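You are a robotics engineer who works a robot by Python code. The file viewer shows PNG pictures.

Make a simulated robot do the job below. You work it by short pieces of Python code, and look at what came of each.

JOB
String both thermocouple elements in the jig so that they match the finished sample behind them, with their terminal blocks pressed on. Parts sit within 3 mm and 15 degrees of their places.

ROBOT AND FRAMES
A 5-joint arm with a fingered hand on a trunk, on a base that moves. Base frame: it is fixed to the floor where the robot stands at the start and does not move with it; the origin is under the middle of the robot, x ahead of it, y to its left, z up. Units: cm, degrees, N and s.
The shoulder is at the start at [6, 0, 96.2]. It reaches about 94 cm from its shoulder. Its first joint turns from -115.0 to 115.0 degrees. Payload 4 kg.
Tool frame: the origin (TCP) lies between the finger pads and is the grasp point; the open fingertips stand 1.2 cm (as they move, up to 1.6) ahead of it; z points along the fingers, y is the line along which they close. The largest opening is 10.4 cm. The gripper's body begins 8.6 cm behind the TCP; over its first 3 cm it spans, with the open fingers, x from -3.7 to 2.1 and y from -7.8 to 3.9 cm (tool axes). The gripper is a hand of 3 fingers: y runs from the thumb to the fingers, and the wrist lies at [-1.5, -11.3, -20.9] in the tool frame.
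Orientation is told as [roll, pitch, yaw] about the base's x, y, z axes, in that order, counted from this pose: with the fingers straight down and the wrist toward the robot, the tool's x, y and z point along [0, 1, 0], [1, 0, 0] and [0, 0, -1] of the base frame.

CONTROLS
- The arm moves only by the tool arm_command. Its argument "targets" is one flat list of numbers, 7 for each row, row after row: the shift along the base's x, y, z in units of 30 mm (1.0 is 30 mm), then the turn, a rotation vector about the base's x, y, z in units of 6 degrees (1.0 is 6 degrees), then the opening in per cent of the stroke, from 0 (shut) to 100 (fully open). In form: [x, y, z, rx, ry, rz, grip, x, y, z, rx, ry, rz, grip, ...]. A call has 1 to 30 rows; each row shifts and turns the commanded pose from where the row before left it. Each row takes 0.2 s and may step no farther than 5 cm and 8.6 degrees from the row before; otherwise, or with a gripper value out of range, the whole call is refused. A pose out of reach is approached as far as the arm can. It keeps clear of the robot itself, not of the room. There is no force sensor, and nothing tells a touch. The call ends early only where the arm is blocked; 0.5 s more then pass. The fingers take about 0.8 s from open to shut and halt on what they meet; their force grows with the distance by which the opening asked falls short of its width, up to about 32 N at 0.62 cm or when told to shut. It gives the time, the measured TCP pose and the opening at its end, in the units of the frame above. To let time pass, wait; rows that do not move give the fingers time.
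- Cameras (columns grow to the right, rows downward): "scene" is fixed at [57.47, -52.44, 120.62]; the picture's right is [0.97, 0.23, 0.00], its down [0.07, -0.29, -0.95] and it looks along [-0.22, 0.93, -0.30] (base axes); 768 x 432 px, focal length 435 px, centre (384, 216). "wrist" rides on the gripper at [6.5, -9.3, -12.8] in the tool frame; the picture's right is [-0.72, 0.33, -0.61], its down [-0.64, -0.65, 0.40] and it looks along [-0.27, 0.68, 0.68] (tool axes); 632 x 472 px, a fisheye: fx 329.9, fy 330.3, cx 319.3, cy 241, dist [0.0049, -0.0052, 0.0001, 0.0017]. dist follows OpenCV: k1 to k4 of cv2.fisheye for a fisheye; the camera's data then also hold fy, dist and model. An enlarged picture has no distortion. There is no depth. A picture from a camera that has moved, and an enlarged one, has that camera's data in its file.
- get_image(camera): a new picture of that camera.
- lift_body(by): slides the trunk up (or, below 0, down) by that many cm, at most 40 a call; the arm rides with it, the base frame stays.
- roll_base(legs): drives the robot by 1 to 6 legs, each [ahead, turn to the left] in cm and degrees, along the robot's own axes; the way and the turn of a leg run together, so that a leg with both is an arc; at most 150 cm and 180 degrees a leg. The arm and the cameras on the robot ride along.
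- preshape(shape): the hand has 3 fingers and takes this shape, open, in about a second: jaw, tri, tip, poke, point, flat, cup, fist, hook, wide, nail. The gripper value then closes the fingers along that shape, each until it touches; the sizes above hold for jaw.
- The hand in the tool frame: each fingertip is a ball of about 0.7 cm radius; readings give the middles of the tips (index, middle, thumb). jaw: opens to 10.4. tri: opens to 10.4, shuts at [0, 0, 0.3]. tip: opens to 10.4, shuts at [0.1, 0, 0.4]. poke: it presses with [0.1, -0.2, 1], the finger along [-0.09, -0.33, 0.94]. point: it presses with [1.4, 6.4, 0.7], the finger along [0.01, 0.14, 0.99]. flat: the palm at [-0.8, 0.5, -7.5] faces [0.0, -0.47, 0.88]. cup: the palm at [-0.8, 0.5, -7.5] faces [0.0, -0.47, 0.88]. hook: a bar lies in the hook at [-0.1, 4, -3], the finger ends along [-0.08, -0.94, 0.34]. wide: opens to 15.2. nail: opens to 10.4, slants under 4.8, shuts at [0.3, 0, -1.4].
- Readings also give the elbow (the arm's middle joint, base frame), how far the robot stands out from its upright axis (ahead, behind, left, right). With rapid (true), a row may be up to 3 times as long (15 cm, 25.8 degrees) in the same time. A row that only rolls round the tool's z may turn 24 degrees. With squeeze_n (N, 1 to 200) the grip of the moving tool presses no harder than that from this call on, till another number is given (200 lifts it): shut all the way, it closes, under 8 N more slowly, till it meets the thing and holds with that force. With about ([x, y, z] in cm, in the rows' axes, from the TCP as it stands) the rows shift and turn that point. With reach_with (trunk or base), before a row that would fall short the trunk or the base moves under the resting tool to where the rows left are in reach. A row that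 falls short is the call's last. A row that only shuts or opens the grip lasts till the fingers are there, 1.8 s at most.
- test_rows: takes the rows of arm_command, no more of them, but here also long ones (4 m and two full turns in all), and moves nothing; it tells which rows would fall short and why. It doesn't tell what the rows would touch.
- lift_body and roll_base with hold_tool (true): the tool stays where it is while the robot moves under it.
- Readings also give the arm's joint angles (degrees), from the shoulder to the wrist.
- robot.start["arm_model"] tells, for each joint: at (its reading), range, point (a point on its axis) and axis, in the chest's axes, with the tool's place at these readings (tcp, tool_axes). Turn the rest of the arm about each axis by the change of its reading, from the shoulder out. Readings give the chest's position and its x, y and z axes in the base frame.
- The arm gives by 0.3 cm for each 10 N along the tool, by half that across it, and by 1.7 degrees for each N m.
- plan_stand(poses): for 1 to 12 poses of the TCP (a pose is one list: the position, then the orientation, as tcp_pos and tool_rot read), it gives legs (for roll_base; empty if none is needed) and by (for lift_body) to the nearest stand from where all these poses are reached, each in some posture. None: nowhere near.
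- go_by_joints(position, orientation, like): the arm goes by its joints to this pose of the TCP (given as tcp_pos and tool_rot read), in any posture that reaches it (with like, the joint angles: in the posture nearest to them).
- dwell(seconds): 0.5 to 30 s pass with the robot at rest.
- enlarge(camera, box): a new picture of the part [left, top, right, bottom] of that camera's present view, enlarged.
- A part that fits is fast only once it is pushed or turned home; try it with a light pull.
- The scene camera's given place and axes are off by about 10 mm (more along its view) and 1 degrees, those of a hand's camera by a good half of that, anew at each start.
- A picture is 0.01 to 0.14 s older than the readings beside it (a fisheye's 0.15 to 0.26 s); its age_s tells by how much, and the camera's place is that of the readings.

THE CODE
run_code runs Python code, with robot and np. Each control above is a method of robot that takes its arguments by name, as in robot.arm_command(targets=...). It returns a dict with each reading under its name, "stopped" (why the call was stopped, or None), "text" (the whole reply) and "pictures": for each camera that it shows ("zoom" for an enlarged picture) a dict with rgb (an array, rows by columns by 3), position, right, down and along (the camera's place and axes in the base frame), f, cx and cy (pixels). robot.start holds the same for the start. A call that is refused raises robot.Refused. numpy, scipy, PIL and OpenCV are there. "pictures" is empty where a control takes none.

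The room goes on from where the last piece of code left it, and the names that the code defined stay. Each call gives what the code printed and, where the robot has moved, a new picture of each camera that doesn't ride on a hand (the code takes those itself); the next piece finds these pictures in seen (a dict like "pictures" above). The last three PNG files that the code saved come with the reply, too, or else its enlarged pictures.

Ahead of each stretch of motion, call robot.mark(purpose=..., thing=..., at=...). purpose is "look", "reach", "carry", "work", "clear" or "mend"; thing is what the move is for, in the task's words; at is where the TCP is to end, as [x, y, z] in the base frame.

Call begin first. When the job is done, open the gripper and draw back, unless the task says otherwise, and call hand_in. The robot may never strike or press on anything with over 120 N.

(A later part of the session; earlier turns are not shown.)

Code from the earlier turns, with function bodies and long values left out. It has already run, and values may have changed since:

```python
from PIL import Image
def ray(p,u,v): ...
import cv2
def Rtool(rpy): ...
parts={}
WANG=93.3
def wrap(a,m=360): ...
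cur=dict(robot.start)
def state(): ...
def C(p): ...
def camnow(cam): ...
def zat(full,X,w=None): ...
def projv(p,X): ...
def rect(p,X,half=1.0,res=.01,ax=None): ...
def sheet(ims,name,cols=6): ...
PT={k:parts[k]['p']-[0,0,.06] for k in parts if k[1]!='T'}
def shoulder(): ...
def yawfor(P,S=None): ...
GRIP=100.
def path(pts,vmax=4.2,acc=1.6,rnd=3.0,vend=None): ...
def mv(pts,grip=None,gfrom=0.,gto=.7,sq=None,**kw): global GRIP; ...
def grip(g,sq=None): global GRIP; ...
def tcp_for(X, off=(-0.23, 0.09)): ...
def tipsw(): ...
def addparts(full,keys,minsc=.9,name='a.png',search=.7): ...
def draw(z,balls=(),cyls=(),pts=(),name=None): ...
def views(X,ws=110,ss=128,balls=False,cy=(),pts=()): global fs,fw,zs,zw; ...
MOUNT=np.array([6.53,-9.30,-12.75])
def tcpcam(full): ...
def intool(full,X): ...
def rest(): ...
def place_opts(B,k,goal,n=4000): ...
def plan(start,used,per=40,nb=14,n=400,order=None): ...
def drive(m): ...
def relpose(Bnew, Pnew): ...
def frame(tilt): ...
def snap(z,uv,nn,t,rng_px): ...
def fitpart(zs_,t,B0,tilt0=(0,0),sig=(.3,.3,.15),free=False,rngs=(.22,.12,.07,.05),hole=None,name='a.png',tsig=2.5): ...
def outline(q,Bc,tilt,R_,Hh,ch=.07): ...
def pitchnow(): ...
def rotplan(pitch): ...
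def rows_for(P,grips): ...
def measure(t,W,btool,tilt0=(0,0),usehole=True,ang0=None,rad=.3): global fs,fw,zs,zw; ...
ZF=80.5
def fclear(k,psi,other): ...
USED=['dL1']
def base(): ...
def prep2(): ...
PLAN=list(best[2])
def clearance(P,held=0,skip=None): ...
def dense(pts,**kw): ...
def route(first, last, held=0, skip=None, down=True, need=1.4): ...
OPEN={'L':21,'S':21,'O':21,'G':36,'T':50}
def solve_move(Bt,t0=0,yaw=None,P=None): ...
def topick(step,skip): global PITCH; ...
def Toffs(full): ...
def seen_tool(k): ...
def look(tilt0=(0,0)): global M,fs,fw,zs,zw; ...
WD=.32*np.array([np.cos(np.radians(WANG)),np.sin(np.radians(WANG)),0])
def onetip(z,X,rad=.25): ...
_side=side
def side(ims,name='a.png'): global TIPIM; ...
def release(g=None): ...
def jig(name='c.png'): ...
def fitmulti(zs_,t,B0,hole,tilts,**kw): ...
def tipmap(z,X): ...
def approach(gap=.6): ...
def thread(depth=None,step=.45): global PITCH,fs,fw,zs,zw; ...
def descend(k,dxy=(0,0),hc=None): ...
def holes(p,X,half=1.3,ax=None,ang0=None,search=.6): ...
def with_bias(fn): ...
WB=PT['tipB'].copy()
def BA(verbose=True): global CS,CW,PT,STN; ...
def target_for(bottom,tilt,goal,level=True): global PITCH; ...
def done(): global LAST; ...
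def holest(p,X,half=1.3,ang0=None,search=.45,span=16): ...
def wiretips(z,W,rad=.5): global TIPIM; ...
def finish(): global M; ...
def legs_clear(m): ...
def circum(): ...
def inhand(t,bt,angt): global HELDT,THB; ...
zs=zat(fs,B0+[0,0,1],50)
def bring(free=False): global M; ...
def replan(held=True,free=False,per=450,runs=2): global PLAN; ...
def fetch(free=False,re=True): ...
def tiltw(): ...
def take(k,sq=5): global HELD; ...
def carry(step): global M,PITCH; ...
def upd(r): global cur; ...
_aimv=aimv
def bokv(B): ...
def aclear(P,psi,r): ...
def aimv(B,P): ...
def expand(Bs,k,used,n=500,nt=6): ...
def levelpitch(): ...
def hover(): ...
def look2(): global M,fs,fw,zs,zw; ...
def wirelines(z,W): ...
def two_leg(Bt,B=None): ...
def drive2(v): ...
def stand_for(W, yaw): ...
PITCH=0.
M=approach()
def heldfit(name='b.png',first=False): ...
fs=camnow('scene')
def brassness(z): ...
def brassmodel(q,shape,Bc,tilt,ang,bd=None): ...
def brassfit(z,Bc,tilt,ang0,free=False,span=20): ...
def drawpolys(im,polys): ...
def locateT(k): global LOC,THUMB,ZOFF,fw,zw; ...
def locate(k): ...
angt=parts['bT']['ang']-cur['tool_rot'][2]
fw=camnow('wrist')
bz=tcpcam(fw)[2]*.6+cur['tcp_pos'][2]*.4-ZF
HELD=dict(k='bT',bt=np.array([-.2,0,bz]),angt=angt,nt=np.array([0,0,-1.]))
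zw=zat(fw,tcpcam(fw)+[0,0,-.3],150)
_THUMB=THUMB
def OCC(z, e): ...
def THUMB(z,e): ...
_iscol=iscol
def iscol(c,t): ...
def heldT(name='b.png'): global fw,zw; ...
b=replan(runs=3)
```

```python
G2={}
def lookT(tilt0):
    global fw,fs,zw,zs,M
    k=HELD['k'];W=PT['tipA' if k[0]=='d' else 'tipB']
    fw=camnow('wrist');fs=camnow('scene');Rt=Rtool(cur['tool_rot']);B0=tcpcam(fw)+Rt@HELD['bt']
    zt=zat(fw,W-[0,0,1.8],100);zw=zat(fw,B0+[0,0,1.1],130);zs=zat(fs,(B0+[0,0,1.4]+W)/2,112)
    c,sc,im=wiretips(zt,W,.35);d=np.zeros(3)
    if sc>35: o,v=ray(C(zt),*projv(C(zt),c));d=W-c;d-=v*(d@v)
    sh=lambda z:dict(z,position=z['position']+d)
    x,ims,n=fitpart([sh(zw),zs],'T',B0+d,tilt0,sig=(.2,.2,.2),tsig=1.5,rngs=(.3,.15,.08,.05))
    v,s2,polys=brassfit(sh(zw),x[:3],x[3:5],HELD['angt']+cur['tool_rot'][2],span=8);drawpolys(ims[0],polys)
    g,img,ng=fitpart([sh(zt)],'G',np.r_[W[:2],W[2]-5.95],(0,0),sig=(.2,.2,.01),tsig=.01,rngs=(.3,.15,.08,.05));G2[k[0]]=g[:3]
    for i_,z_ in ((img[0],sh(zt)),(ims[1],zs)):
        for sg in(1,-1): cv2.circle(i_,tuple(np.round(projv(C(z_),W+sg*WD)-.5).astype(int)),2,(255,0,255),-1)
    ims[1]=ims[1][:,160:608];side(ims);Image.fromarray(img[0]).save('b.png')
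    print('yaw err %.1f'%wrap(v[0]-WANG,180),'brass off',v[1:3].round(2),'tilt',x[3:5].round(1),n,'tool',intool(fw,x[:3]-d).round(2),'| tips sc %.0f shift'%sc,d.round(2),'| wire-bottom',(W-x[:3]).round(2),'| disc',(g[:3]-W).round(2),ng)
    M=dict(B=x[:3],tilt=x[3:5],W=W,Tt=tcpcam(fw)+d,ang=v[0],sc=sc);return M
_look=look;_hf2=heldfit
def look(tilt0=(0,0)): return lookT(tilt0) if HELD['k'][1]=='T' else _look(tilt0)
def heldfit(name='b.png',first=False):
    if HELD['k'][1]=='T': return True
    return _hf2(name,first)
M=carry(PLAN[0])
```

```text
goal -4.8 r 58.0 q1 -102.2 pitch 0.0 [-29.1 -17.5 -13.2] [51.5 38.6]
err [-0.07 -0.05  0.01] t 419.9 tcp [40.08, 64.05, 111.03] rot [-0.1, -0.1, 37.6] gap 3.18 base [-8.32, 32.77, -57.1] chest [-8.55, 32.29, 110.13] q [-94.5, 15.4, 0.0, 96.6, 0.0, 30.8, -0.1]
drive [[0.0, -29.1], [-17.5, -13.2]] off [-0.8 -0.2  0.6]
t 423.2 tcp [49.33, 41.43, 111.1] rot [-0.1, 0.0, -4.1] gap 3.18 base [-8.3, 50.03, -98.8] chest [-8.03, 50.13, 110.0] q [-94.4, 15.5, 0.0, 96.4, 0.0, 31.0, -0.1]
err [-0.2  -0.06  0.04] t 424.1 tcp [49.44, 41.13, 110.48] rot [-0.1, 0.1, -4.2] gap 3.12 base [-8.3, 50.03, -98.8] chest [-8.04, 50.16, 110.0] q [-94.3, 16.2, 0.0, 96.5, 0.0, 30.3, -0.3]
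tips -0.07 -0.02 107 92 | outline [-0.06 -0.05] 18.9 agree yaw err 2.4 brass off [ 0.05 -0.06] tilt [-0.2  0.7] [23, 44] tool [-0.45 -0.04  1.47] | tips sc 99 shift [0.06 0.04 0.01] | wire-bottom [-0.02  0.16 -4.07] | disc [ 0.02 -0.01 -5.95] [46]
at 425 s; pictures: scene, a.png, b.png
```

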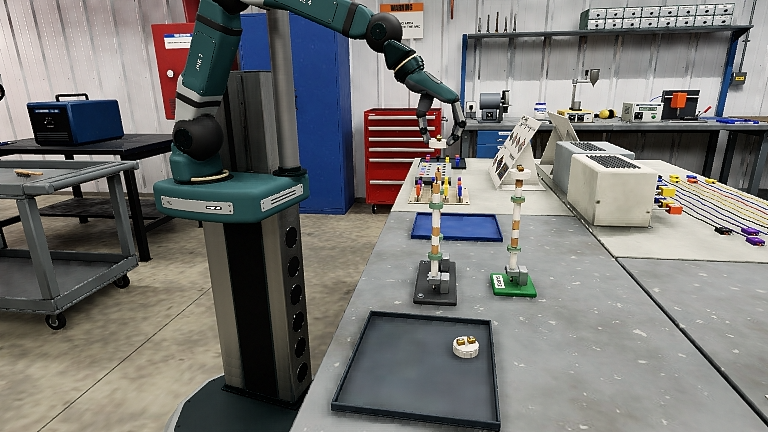

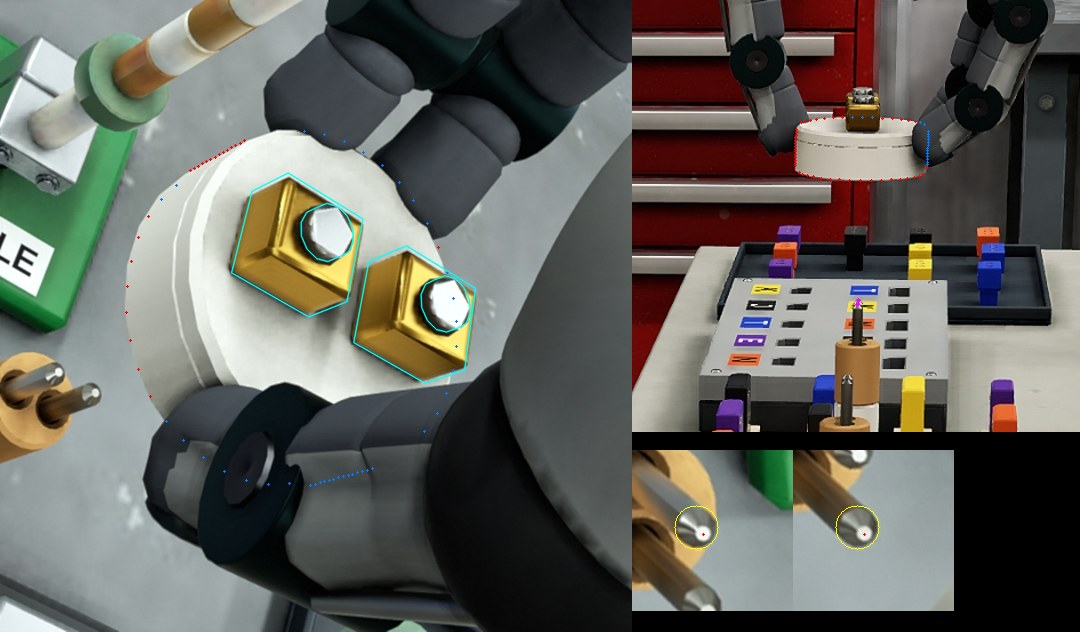

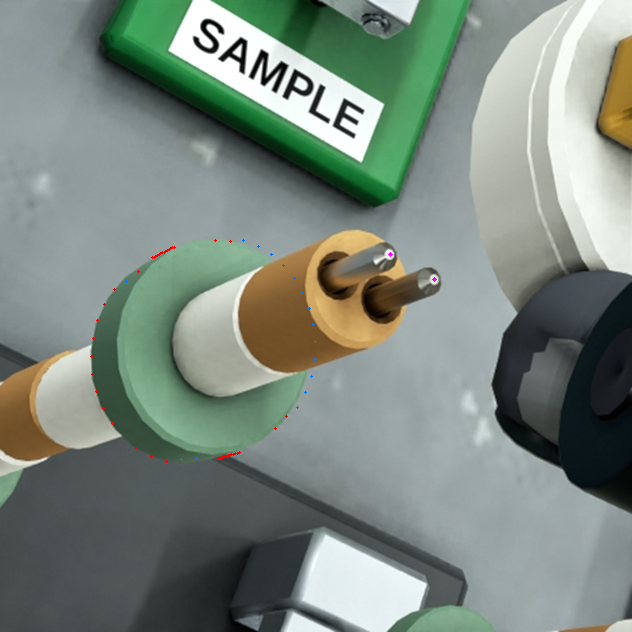

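```python
def look2T(tilt0=None,bt=None,name='b.png'):
    global fw,fs,zw,zs,M
    k=HELD['k'];W=M['W'];bt=M['bt'] if bt is None else bt;tilt0=M['tilt2'] if tilt0 is None else tilt0;Gw=G2[k[0]]
    fw=camnow('wrist');fs=camnow('scene');Rt=Rtool(cur['tool_rot']);B0=tcpcam(fw)+Rt@bt
    zw=zat(fw,B0+[0,0,-1.2],170);zs=zat(fs,B0,112)
    g,img,ng=fitpart([zw],'G',Gw,(0,0),sig=(.3,.3,.01),tsig=.01,rngs=(.4,.2,.1,.06));d=Gw-g[:3];v=g[:3]-C(zw)['position'];v/=np.linalg.norm(v)
    zw1=dict(zw,position=zw['position']+d,rgb=img[0],_bl=zw['_bl'])
    xw,imw,nw=fitpart([zw1],'T',B0+d,tilt0,sig=(.1,.1,.02),tsig=.5,rngs=(.2,.1,.06))
    xs,ims,ns=fitpart([zs],'T',xw[:3],tilt0,sig=(.3,.001,.3),tsig=.8,rngs=(.3,.15,.08,.05));e=(xs[:3]-xw[:3])[[0,2]]
    lam=(e@v[[0,2]])/(v[[0,2]]@v[[0,2]]);d=d+lam*v;B=xw[:3]+lam*v;res=e-lam*v[[0,2]];B[[0,2]]+=res*.6
    vb,s2,polys=brassfit(zw1,xw[:3],xw[3:5],M['ang'],span=8)
    for sg in(1,-1): cv2.circle(ims[0],tuple(np.round(projv(C(zs),W+sg*WD)-.5).astype(int)),1,(255,0,255),-1)
    side([drawpolys(imw[0],polys),ims[0][:,160:608]],name)
    print('shift',d.round(2),'res',res.round(2),'tilt',xw[3:5].round(1),xs[3:5].round(1),ng,nw,ns,'tool',intool(fw,xw[:3]-d+lam*v).round(2),'was',bt.round(2),'yaw err %.1f'%wrap(vb[0]-WANG,180),'brass',vb[1:3].round(2),'| wire-bottom',(W-B).round(2))
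    M=dict(M,B=B,tilt=xs[3:5],Tt=tcpcam(fw)+d);return M
_look2=look2
def look2(): return look2T() if HELD['k'][1]=='T' else _look2()
M=approach(gap=.55)
```

```text
err [0.02 0.06 0.06] t 426.2 tcp [49.48, 41.34, 106.97] rot [-0.2, 0.0, -4.1] gap 3.11 base [-8.3, 50.03, -98.8] chest [-8.03, 50.16, 110.0] q [-94.4, 18.2, 0.0, 99.9, 0.0, 24.9, -0.1]
shift [ 0.11 -0.01 -0.14] res [0.02 0.01] tilt [-0.2  0.8] [-1.5  0.6] [55] [26] [43] tool [-0.37 -0.06  1.47] was [-0.45 -0.04  1.47] yaw err 1.2 brass [ 0.09 -0.05] | wire-bottom [ 0.02 -0.02 -0.5 ]
at 427 s; pictures: scene, b.png
```

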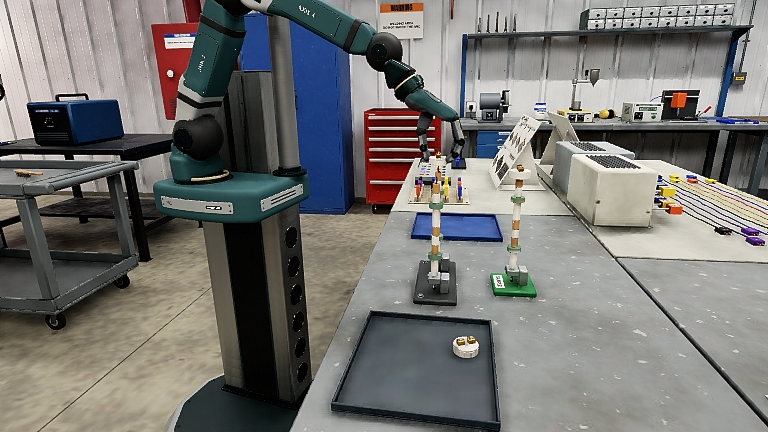

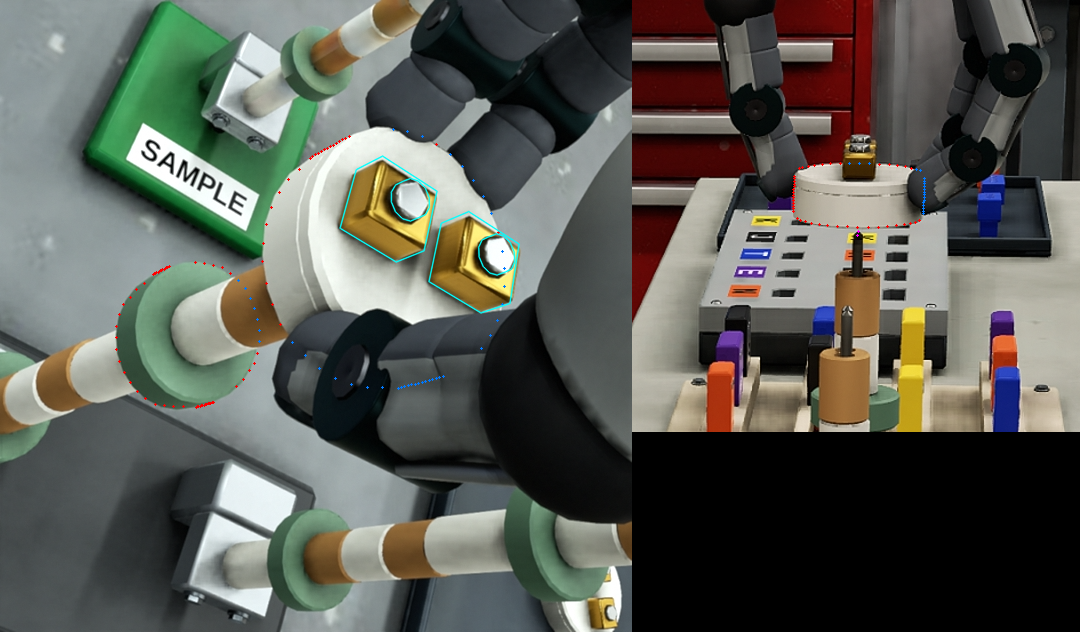

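```python
def down(steps,dxy=(0,0)):
    global PITCH
    PITCH=None;T=np.array(cur['tcp_pos']);rows=rows_for([T+[dxy[0],dxy[1],-steps[0]]],[GRIP])
    for s_ in steps[1:]: rows+=[0,0,-float(s_)/3,0,0,0,GRIP]
    upd(robot.arm_command(targets=rows));rest();print('moved',(np.array(cur['tcp_pos'])-T).round(2),'asked',-round(sum(steps),2),end=' ');state()
def seat(el,z0,name='a.png'):
    # height of the block on this element from the fixed camera
    W=PT['tipA' if el=='d' else 'tipB'];fs=camnow('scene');zs=zat(fs,np.r_[W[:2],104.3],64);fw=camnow('wrist');zw=zat(fw,np.r_[W[:2],z0],170)
    xs,ims,ns=fitpart([zs],'T',np.r_[W[:2],z0],(0,0),sig=(.2,.001,.4),tsig=1.5,rngs=(.4,.2,.1,.05))
    print('block bottom',xs[:3].round(2),'below tips %.2f'%(W[2]-xs[2]),'tilt',xs[3:5].round(1),ns,'| tcp above bottom %.2f'%(tcpcam(fw)[2]-xs[2]),cur['fingertips'])
    _side([zw['rgb'],ims[0]],name);return xs
d=M['W']-M['B'];down([.22,.25,.25,.25,.23],d[:2]);xs=seat('b',104.2)
```

```text
moved [ 0.06 -0.08 -1.18] asked -1.2 t 428.4 tcp [49.58, 41.23, 105.76] rot [-0.1, 0.1, -4.3] gap 3.11 base [-8.3, 50.03, -98.8] chest [-8.03, 50.16, 110.0] q [-94.4, 19.0, 0.0, 100.6, 0.0, 23.3, -0.2]
block bottom [ 49.52  40.78 104.29] below tips 0.59 tilt [-0.6  0.5] [42] | tcp above bottom 1.58 [[0.71, 2.22, 0.4], [-1.24, 2.17, 0.47], [0.13, -2.45, 0.28]]
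at 428 s; pictures: scene, a.png
```

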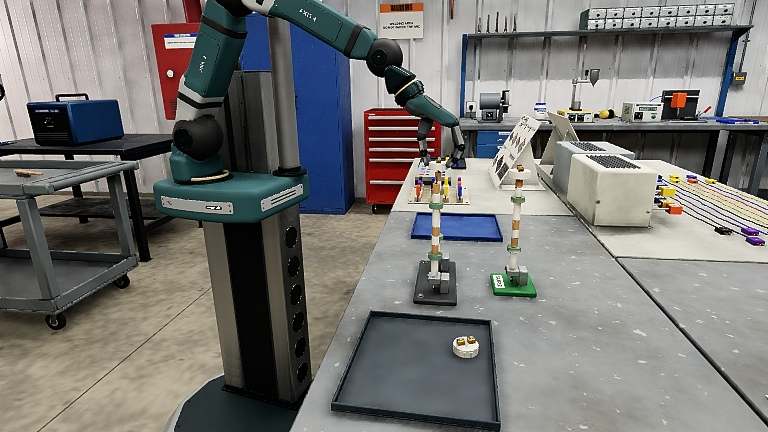

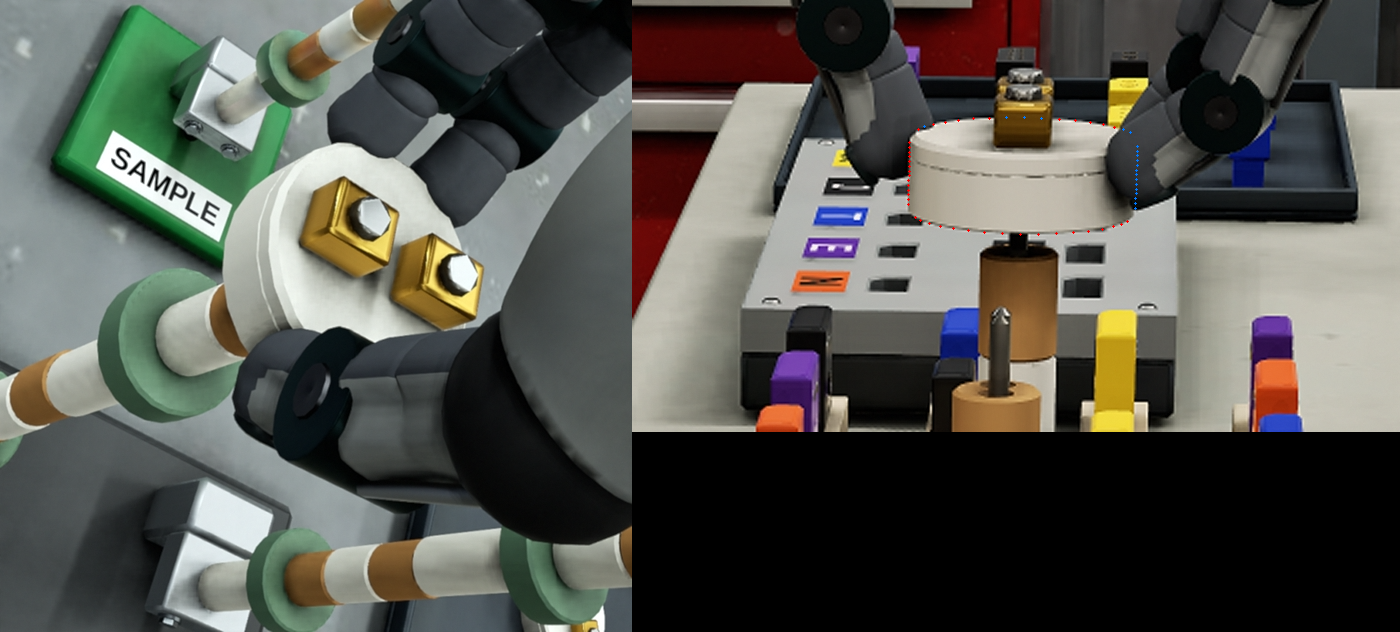

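```python
robot.mark(purpose='work',thing='terminal block',at=[49.5,41.25,105.2])
down([.25,.25,.25,.2,.2]);xs=seat('b',103.8)
```

```text
moved [ 0.19  0.16 -0.71] asked -1.15 t 430.2 tcp [49.77, 41.39, 105.05] rot [-0.1, -0.4, -4.2] gap 3.15 base [-8.3, 50.03, -98.8] chest [-8.16, 50.19, 110.14] q [-94.4, 19.6, 0.0, 101.0, 0.0, 22.2, -0.1]
block bottom [ 49.5   40.78 103.87] below tips 1.01 tilt [-0.  -0.4] [40] | tcp above bottom 1.35 [[0.66, 2.08, 0.35], [-1.04, 2.16, 0.25], [0.13, -2.45, 0.28]]
at 430 s; pictures: scene, a.png
```

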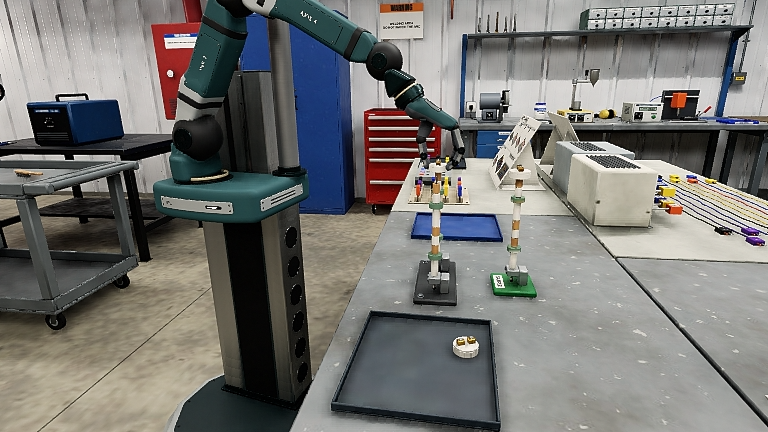

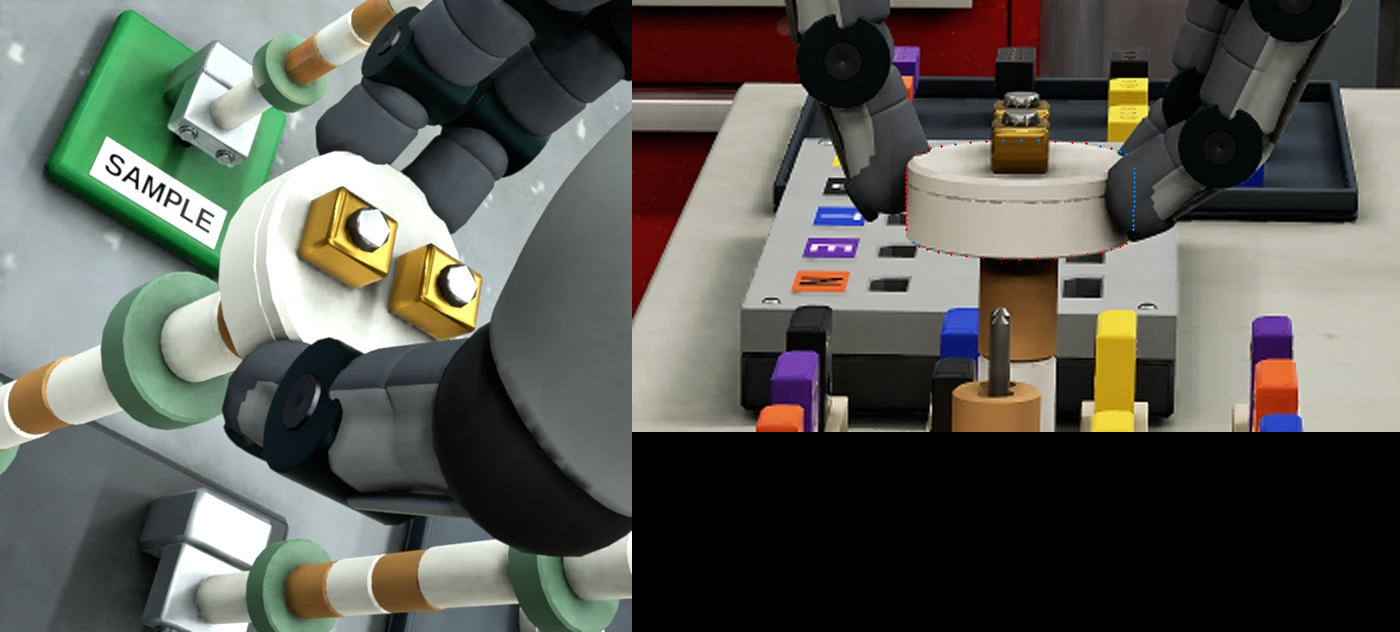

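```python
def profile(XY,z0=100.5,z1=106.6):
    # side view squared to the stack's axis, heights on its near surface
    fs=camnow('scene');ims=[]
    z=zat(fs,np.r_[XY,103.5],112);q=C(z);v=q['position'][:2]-XY;v/=np.linalg.norm(v);s=np.array([-v[1],v[0]])
    hs=np.arange(z1,z0,-.01);u=np.arange(-2.4,2.4,.01);G=np.zeros((len(hs),len(u),3));G[...,:2]=XY+u[None,:,None]*s;G[...,2]=hs[:,None]
    uv=(projv(q,G)-.5).astype(np.float32);im=cv2.remap(z['rgb'],uv[...,0],uv[...,1],cv2.INTER_CUBIC)
    tn=(q['position'][2]-103.5)/np.linalg.norm(q['position'][:2]-XY);return im,hs,tn
def edges(im,hs,tn,col=240):
    p=im[:,col-12:col+12].astype(float).mean(1);g=np.linalg.norm(np.gradient(cv2.GaussianBlur(p[:,None,:],(0,0),1.2)[:,0],axis=0),axis=1)
    from scipy.signal import find_peaks
    return [(round(float(hs[i]),2),int(g[i])) for i in find_peaks(g,height=5,distance=5)[0]]
iS,hs,tS=profile(np.array([65.78,36.25]));iB,_,tB=profile(PT['tipB'][:2]);iA,_,tA=profile(PT['tipA'][:2])
print(tS,tB,tA);print('S',edges(iS,hs,tS));print('B',edges(iB,hs,tB,275));print('A',edges(iA,hs,tA,270))
_side([iS,iB,iA],'e.png')
```

```text
0.21313228583026128 0.20279067232558778 0.2303190509041657
S [(106.47, 13), (106.41, 21), (106.34, 30), (106.25, 16), (106.17, 31), (106.09, 9), (106.03, 14), (105.91, 17), (105.82, 49), (105.77, 42), (105.67, 32), (105.0, 26), (104.91, 46), (104.78, 9), (104.51, 21), (104.39, 31), (103.54, 6), (103.47, 62), (103.09, 7), (101.86, 7), (101.8, 42), (101.74, 46), (101.64, 5)]
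B [(106.44, 18), (106.37, 10), (106.32, 12), (106.16, 23), (106.07, 24), (105.83, 36), (105.78, 16), (105.68, 25), (105.02, 33), (104.92, 30), (104.85, 6), (104.8, 5), (104.51, 17), (103.5, 57), (103.12, 5), (101.67, 21), (101.61, 30), (101.53, 9), (101.2, 8), (100.94, 10)]
A [(106.58, 11), (105.73, 54), (105.4, 9), (104.11, 39), (104.05, 51), (103.75, 28), (103.68, 16), (103.59, 12), (103.52, 15), (103.43, 25), (101.66, 21), (101.6, 50), (101.51, 7)]
at 430 s; pictures: e.png
```

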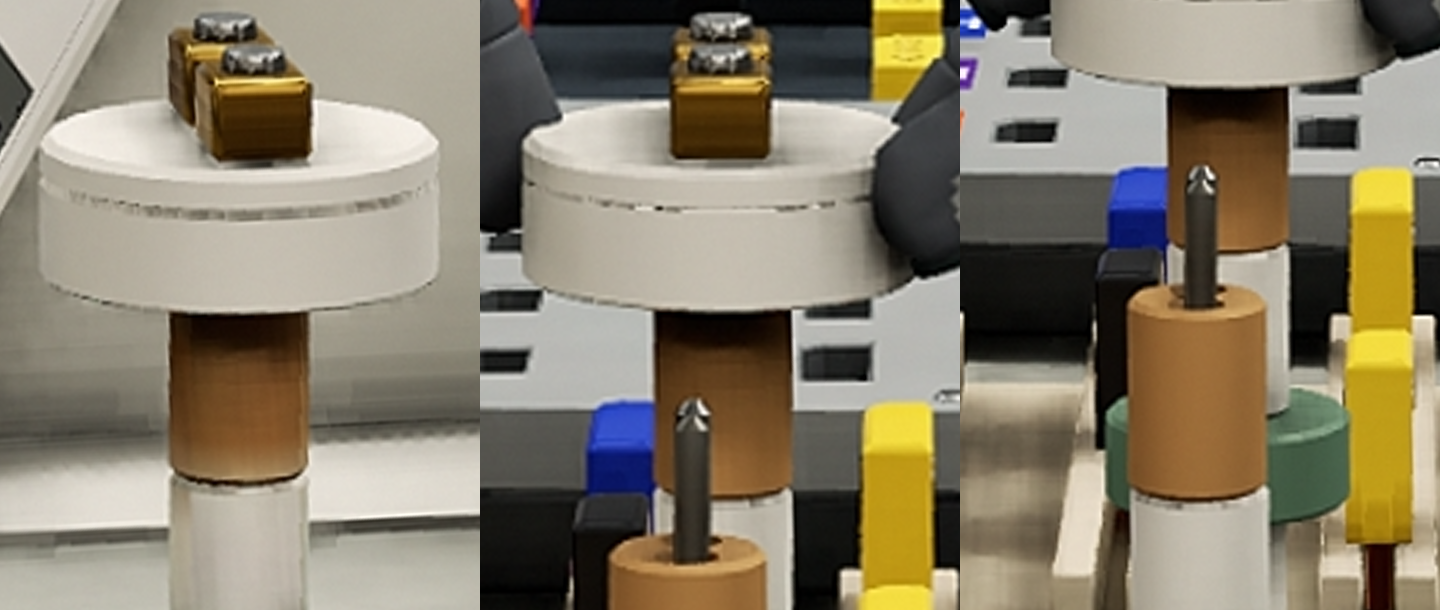

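```python
def profile2(XY,zc,half=3.4):
    fs=camnow('scene');z=zat(fs,np.r_[XY,zc],128);q=C(z);v=q['position'][:2]-XY;v/=np.linalg.norm(v);s=np.array([-v[1],v[0]])
    hs=np.arange(zc+half,zc-half,-.01);u=np.arange(-1.8,1.8,.01);G=np.zeros((len(hs),len(u),3));G[...,:2]=XY+u[None,:,None]*s+.71*v;G[...,2]=hs[:,None]
    uv=(projv(q,G)-.5).astype(np.float32);return cv2.remap(z['rgb'],uv[...,0],uv[...,1],cv2.INTER_CUBIC),hs
ims=[]
for zc in (87.3,93.5):
    for n,XY in (('S',np.array([65.78,36.25])),('A',PT['tipA'][:2])):
        im,hs=profile2(XY,zc);ims.append(im);print(n,[e for e in edges(im,hs,0,180) if e[1]>14])
_side(ims,'e.png')
```

```text
S [(89.53, 37), (89.48, 21), (89.22, 15), (89.12, 21), (88.25, 58), (88.2, 25), (84.73, 43), (84.67, 21), (84.31, 37), (84.25, 19), (84.18, 20), (84.09, 30)]
A [(89.43, 33), (89.04, 28), (88.19, 25), (88.13, 18), (84.68, 63), (84.63, 29), (84.27, 17), (84.1, 61)]
S [(95.25, 47), (93.35, 31), (93.29, 48), (93.19, 24), (91.44, 68), (91.39, 43)]
A [(95.13, 82), (95.08, 47), (93.24, 25), (93.18, 65), (93.13, 15), (91.34, 51), (91.29, 20)]
at 430 s; pictures: e.png
```

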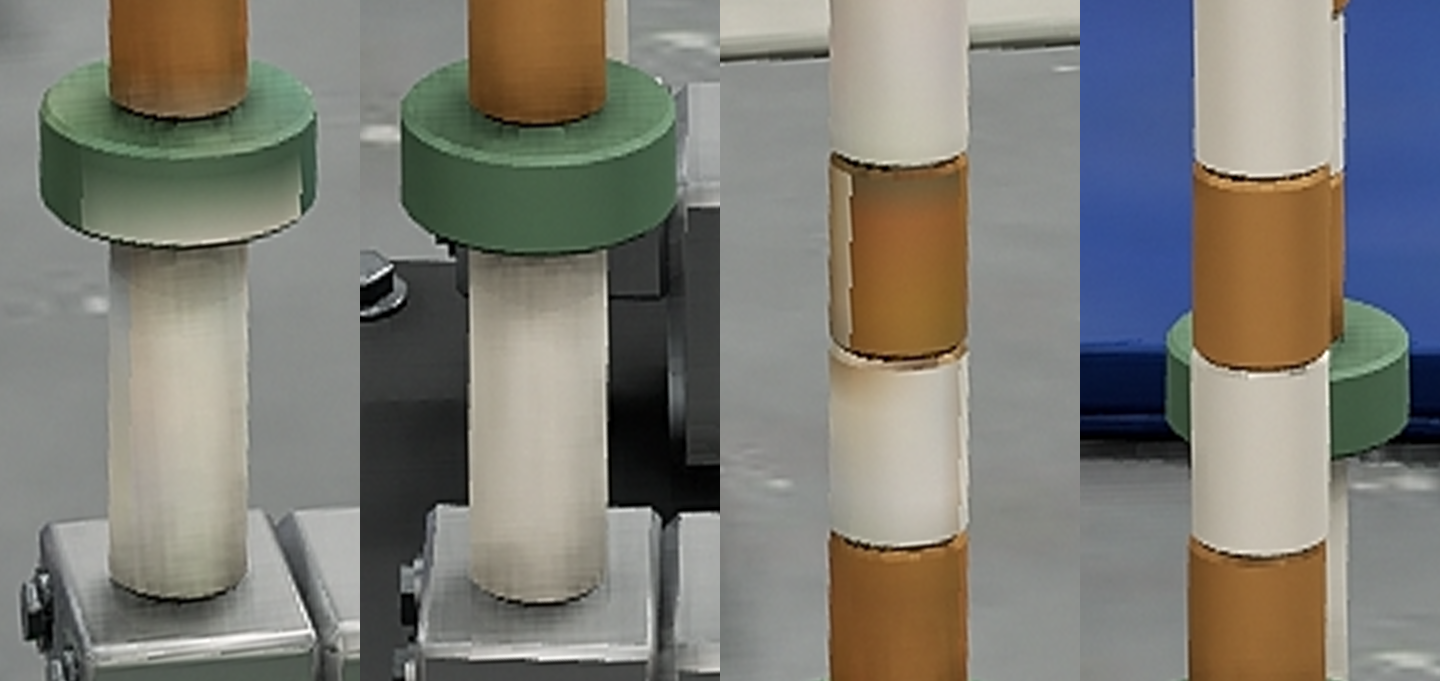

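```python
down([.2,.2,.15]);xs=seat('b',103.8)
iB,hs,tB=profile(PT['tipB'][:2]);print('B',edges(iB,hs,tB,275))
```

```text
moved [ 0.01 -0.03 -0.07] asked -0.55 t 431.8 tcp [49.78, 41.36, 104.98] rot [0.3, -0.5, -4.5] gap 3.17 base [-8.3, 50.03, -98.8] chest [-8.2, 50.08, 110.05] q [-94.4, 19.8, 0.0, 101.1, 0.0, 21.7, 0.4]
block bottom [ 49.49  40.78 103.87] below tips 1.01 tilt [-0.1 -0.2] [40] | tcp above bottom 1.17 [[0.69, 2.01, 0.35], [-1.18, 2.22, 0.25], [0.13, -2.45, 0.28]]
B [(106.44, 19), (106.37, 10), (106.32, 13), (106.26, 5), (106.15, 23), (106.07, 24), (105.83, 36), (105.78, 16), (105.68, 25), (105.02, 30), (104.92, 36), (104.85, 7), (104.8, 11), (104.51, 9), (103.5, 56), (101.67, 19), (101.61, 41), (101.2, 6), (100.94, 11)]
at 432 s; pictures: scene, a.png
```

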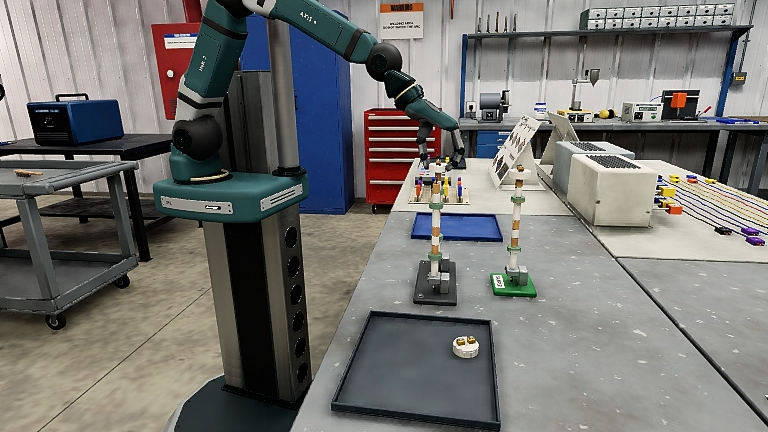

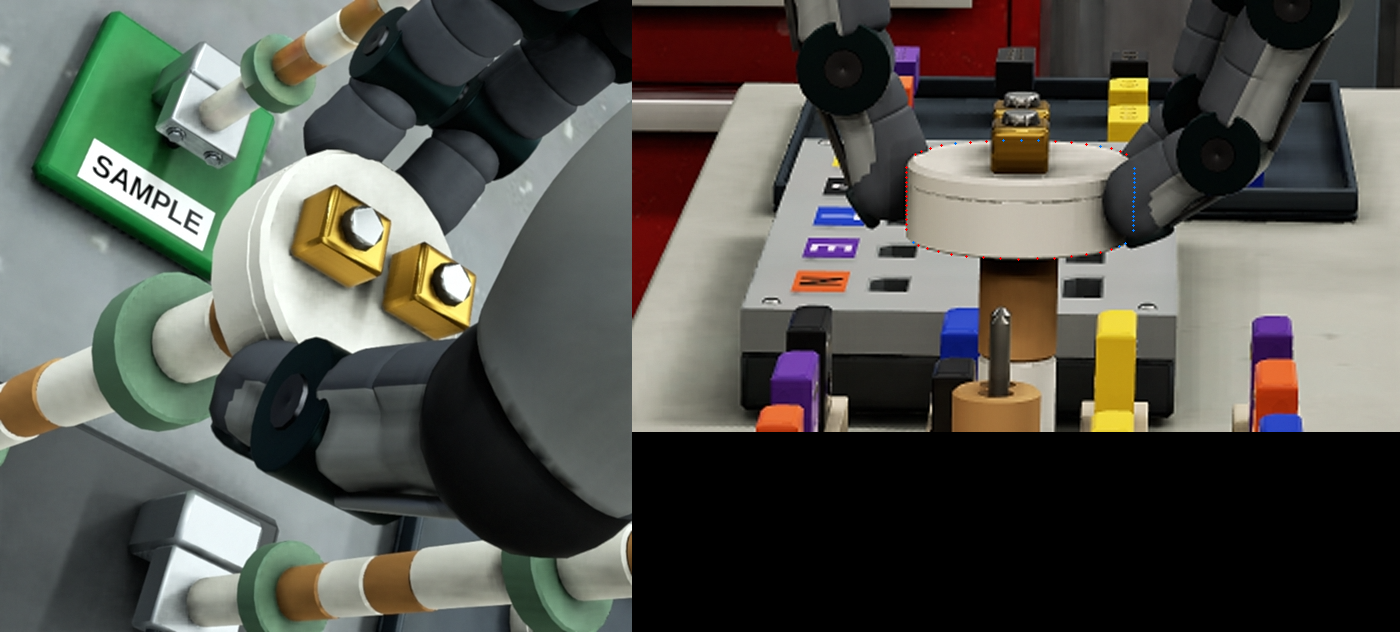

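```python
def tug(el,unload,pull=.55):
    T=np.array(cur['tcp_pos'])
    upd(robot.arm_command(targets=[0,0,unload/6,0,0,0,0.]*2));print('unloaded',(np.array(cur['tcp_pos'])-T).round(2))
    upd(robot.arm_command(targets=[0,0,0,0,0,0,0.]+[0,0,pull/6,0,0,0,0.]*2,squeeze_n=3));rest();print('pulled',(np.array(cur['tcp_pos'])-T).round(2),end=' ');state()
    return seat(el,103.9)
xs=tug('b',.95)
```

```text
unloaded [-0.23 -0.12  0.23]
pulled [-0.13 -0.1   0.48] t 433.7 tcp [49.65, 41.26, 105.46] rot [0.2, 0.1, -4.6] gap 3.27 base [-8.3, 50.03, -98.8] chest [-8.05, 50.13, 110.12] q [-94.4, 19.2, 0.0, 100.8, 0.0, 23.0, 0.4]
block bottom [ 49.5   40.78 103.87] below tips 1.01 tilt [-0.  -0.4] [43] | tcp above bottom 1.51 [[0.59, 2.26, 0.36], [-1.13, 2.25, 0.36], [-0.03, -2.52, 0.26]]
at 434 s; pictures: scene, a.png
```

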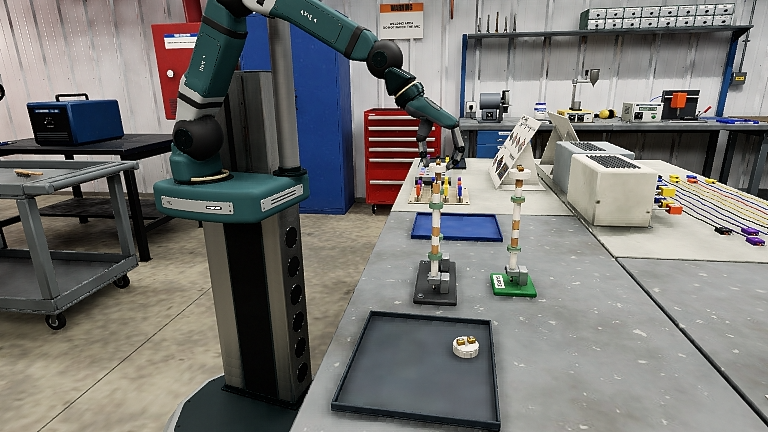

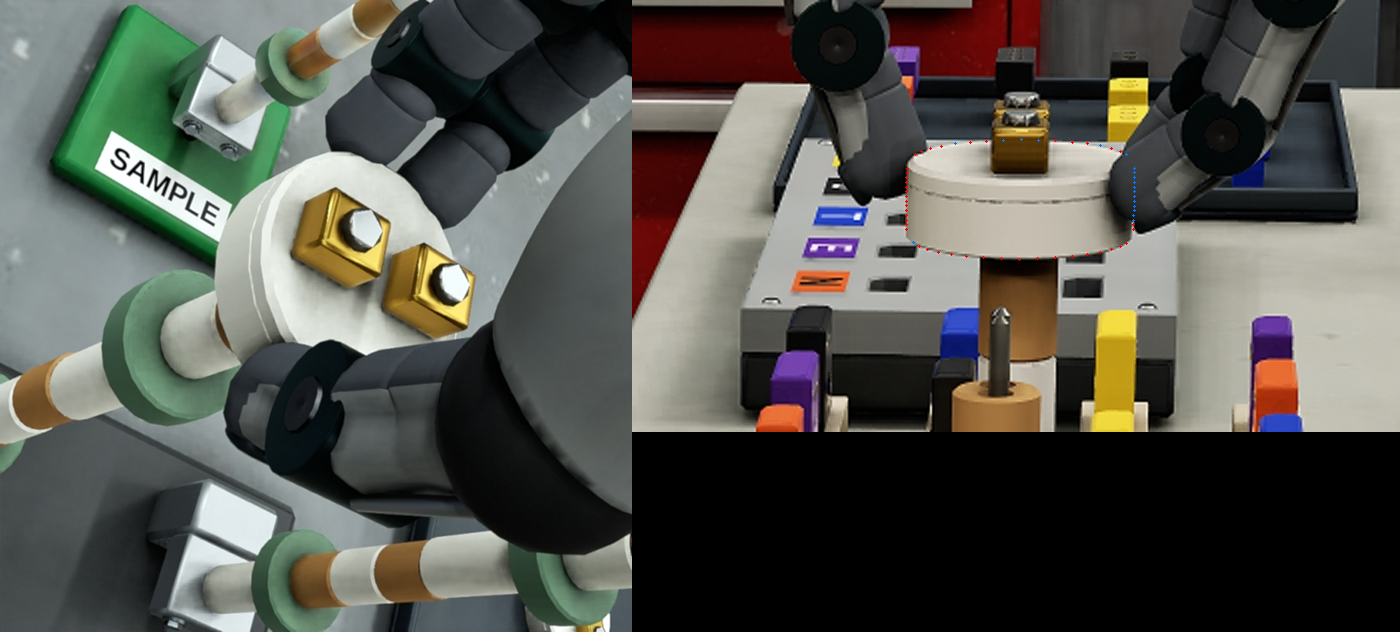

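```python
OPEN['T']=47
done()
b=replan(held=False);print(b[0])
for s in PLAN: print(s[0],np.round(s[1]),np.round(s[2]),round(s[3]),np.round(s[4]),np.round(s[5]),round(s[6]))
print(np.round(_aimv(base(),parts['dT']['p']),1))
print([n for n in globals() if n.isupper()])
```

```text
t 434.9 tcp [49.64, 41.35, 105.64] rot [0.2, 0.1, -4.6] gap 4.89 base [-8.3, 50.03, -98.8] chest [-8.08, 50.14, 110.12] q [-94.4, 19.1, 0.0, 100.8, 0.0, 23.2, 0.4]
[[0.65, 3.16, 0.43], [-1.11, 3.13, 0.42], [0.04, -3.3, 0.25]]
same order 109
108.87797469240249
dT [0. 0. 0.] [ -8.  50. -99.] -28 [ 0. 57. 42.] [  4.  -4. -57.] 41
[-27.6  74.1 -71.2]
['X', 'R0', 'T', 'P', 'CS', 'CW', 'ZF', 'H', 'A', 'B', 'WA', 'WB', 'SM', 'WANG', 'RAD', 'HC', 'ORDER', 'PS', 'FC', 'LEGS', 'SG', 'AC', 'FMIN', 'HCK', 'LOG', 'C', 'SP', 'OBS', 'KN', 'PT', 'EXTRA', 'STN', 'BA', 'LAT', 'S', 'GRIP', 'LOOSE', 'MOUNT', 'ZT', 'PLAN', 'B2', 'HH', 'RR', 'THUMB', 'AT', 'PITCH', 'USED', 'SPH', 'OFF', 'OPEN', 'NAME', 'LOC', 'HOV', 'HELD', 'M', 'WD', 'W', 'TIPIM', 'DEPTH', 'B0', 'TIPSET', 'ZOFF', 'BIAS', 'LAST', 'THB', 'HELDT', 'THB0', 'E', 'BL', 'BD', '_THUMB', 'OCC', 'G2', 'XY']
at 435 s; pictures: scene
```

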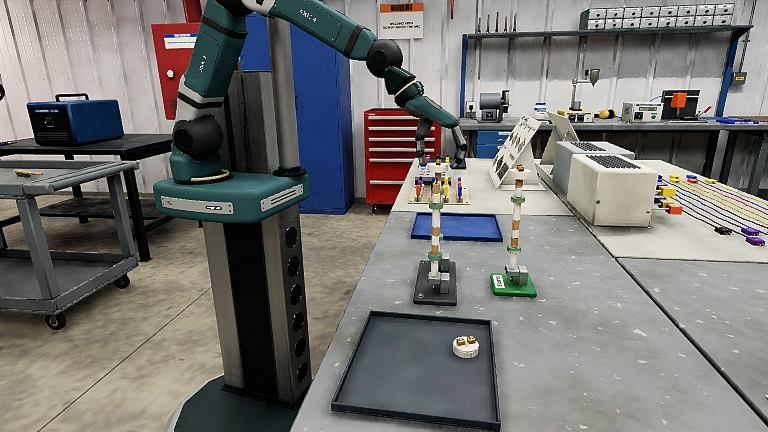

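```python
topick(PLAN[0],LAST);jig()
```

```text
dT psi -27.6 r 74.1 q1 -76.9 fc 1.00 arm 5.2
err [ 0.06 -0.12 -0.18] t 438.4 tcp [57.21, 11.01, 86.92] rot [0.0, -0.1, -27.6] gap 4.96 base [-8.3, 50.03, -98.8] chest [-8.08, 50.13, 110.12] q [-70.9, 59.0, 0.0, 64.6, 0.0, 19.2, -0.2]
dT [57.08 10.91 80.41] [54] brass [24.83  0.03 -0.07] 0.84 tool [-0.11 -0.11  6.5 ] zoff 0.05
at 439 s; pictures: scene, a.png, c.png
```

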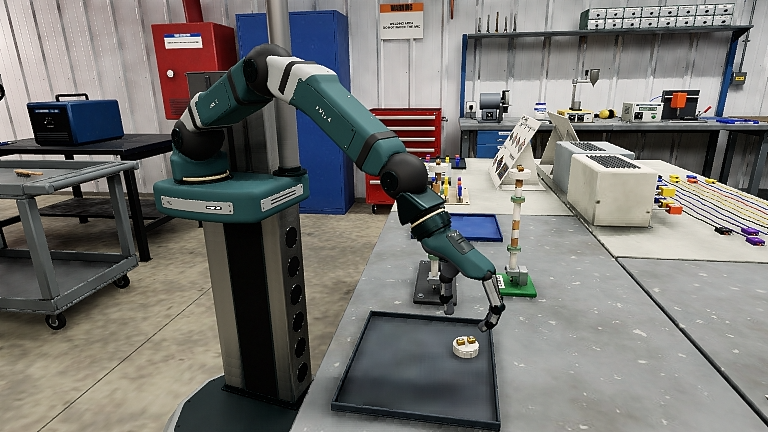

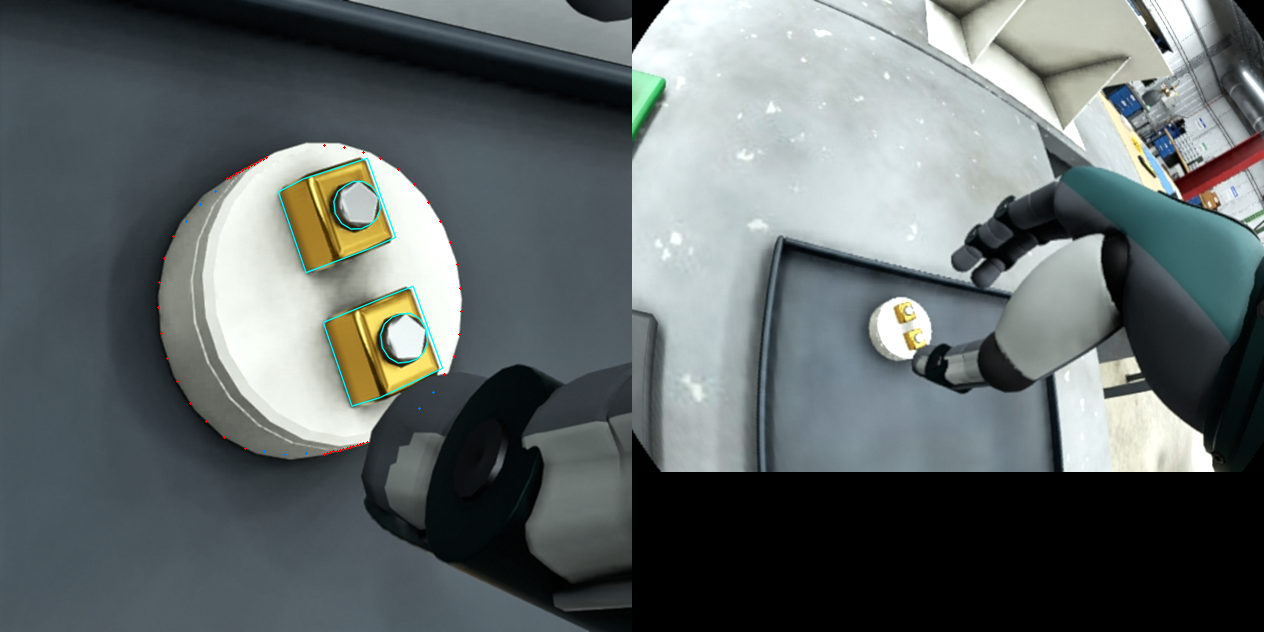

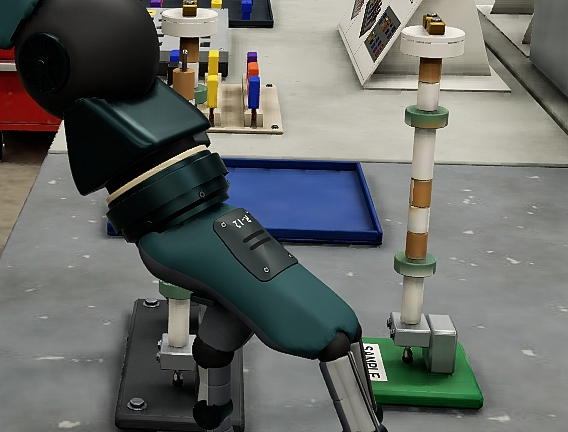

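```python
fs=camnow('scene');zs=zat(fs,np.array([59.5,10.5,81.]),96);zr=zat(fw,np.array([59.5,10.5,81.]),120)
u=np.array([np.cos(np.radians(3.3)),np.sin(np.radians(3.3)),0]);w_=np.array([-u[1],u[0],0]);X0=np.array([57.08,10.91,80.5])
ims=[]
for z in (zr,zs):
    im=np.clip(z['rgb'].astype(float)*2.2,0,255).astype(np.uint8);q=C(z)
    for dx,h,col in ((4.0,0,(255,0,0)),(4.0,1.0,(0,255,0)),(4.5,1.0,(255,255,0))):
        for a in np.arange(-4,4.1,.5): cv2.circle(im,tuple(np.round(projv(q,X0+dx*u+a*w_+[0,0,h])-.5).astype(int)),2,col,-1)
    ims.append(im)
_side(ims,'e.png')
```

```text
at 439 s; pictures: e.png
```

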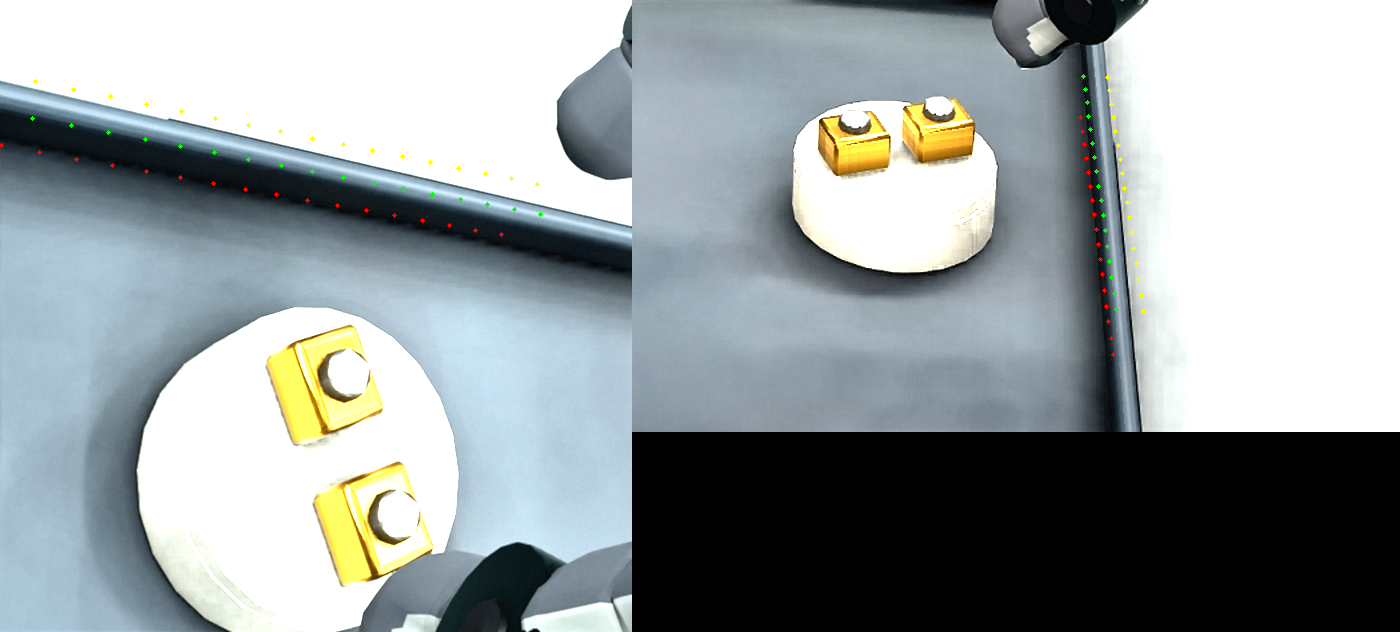

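```python
P=tcp_for(np.r_[LOC[:2],ZF+1.12+.37-ZOFF],np.array([-.25,.04]))
mv([np.r_[P[:2],ZF+4.3],P],grip=43.5,gfrom=0,gto=.4,vmax=1.6,acc=.9,rnd=1,vend=.35)
angt=parts['dT']['ang']-cur['tool_rot'][2];grip(0,sq=20);rest()
fw=camnow('wrist');bz=tcpcam(fw)[2]*.6+cur['tcp_pos'][2]*.4-ZF
HELD=dict(k='dT',bt=np.array([-.3,0,bz]),angt=angt,nt=np.array([0,0,-1.]));USED.append('dT');print(HELD)
heldT();print(HELD)
fs=camnow('scene');Image.fromarray(zat(fs,np.array([58,10.5,82.]),96)['rgb']).save('e.png')
```

```text
err [-0.07 -0.06 -0.05] t 440.4 tcp [57.09, 11.13, 81.89] rot [0.0, -0.1, -27.6] gap 4.55 base [-8.3, 50.03, -98.8] chest [-8.07, 50.13, 110.12] q [-70.9, 63.9, 0.0, 64.0, 0.0, 15.0, -0.2]
t 441.3 tcp [57.11, 11.13, 81.87] rot [0.0, -0.1, -27.6] gap 3.48 base [-8.3, 50.03, -98.8] chest [-8.08, 50.13, 110.12] q [-71.0, 63.9, 0.0, 63.9, 0.0, 15.0, -0.2]
[[0.6, 2.49, 0.39], [-1.09, 2.42, 0.43], [-0.03, -2.5, 0.27]]
{'k': 'dT', 'bt': array([-0.3  ,  0.   ,  1.442]), 'angt': np.float64(52.42926338104068), 'nt': array([ 0.,  0., -1.])}
in hand [-0.18  0.09  1.44] tilt about tool x,y [ 0.3 -0.3] [29] brass 50.9 [-0.05  0.09  0.  ] 0.9 [[0.79, 2.37, 0.38], [-1.09, 2.42, 0.43], [0.06, -2.46, 0.3]]
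{'k': 'dT', 'bt': array([-0.183,  0.088,  1.437]), 'angt': np.float64(50.85453033212898), 'nt': array([ 0.004,  0.008, -1.   ])}
at 442 s; pictures: scene, b.png, e.png
```

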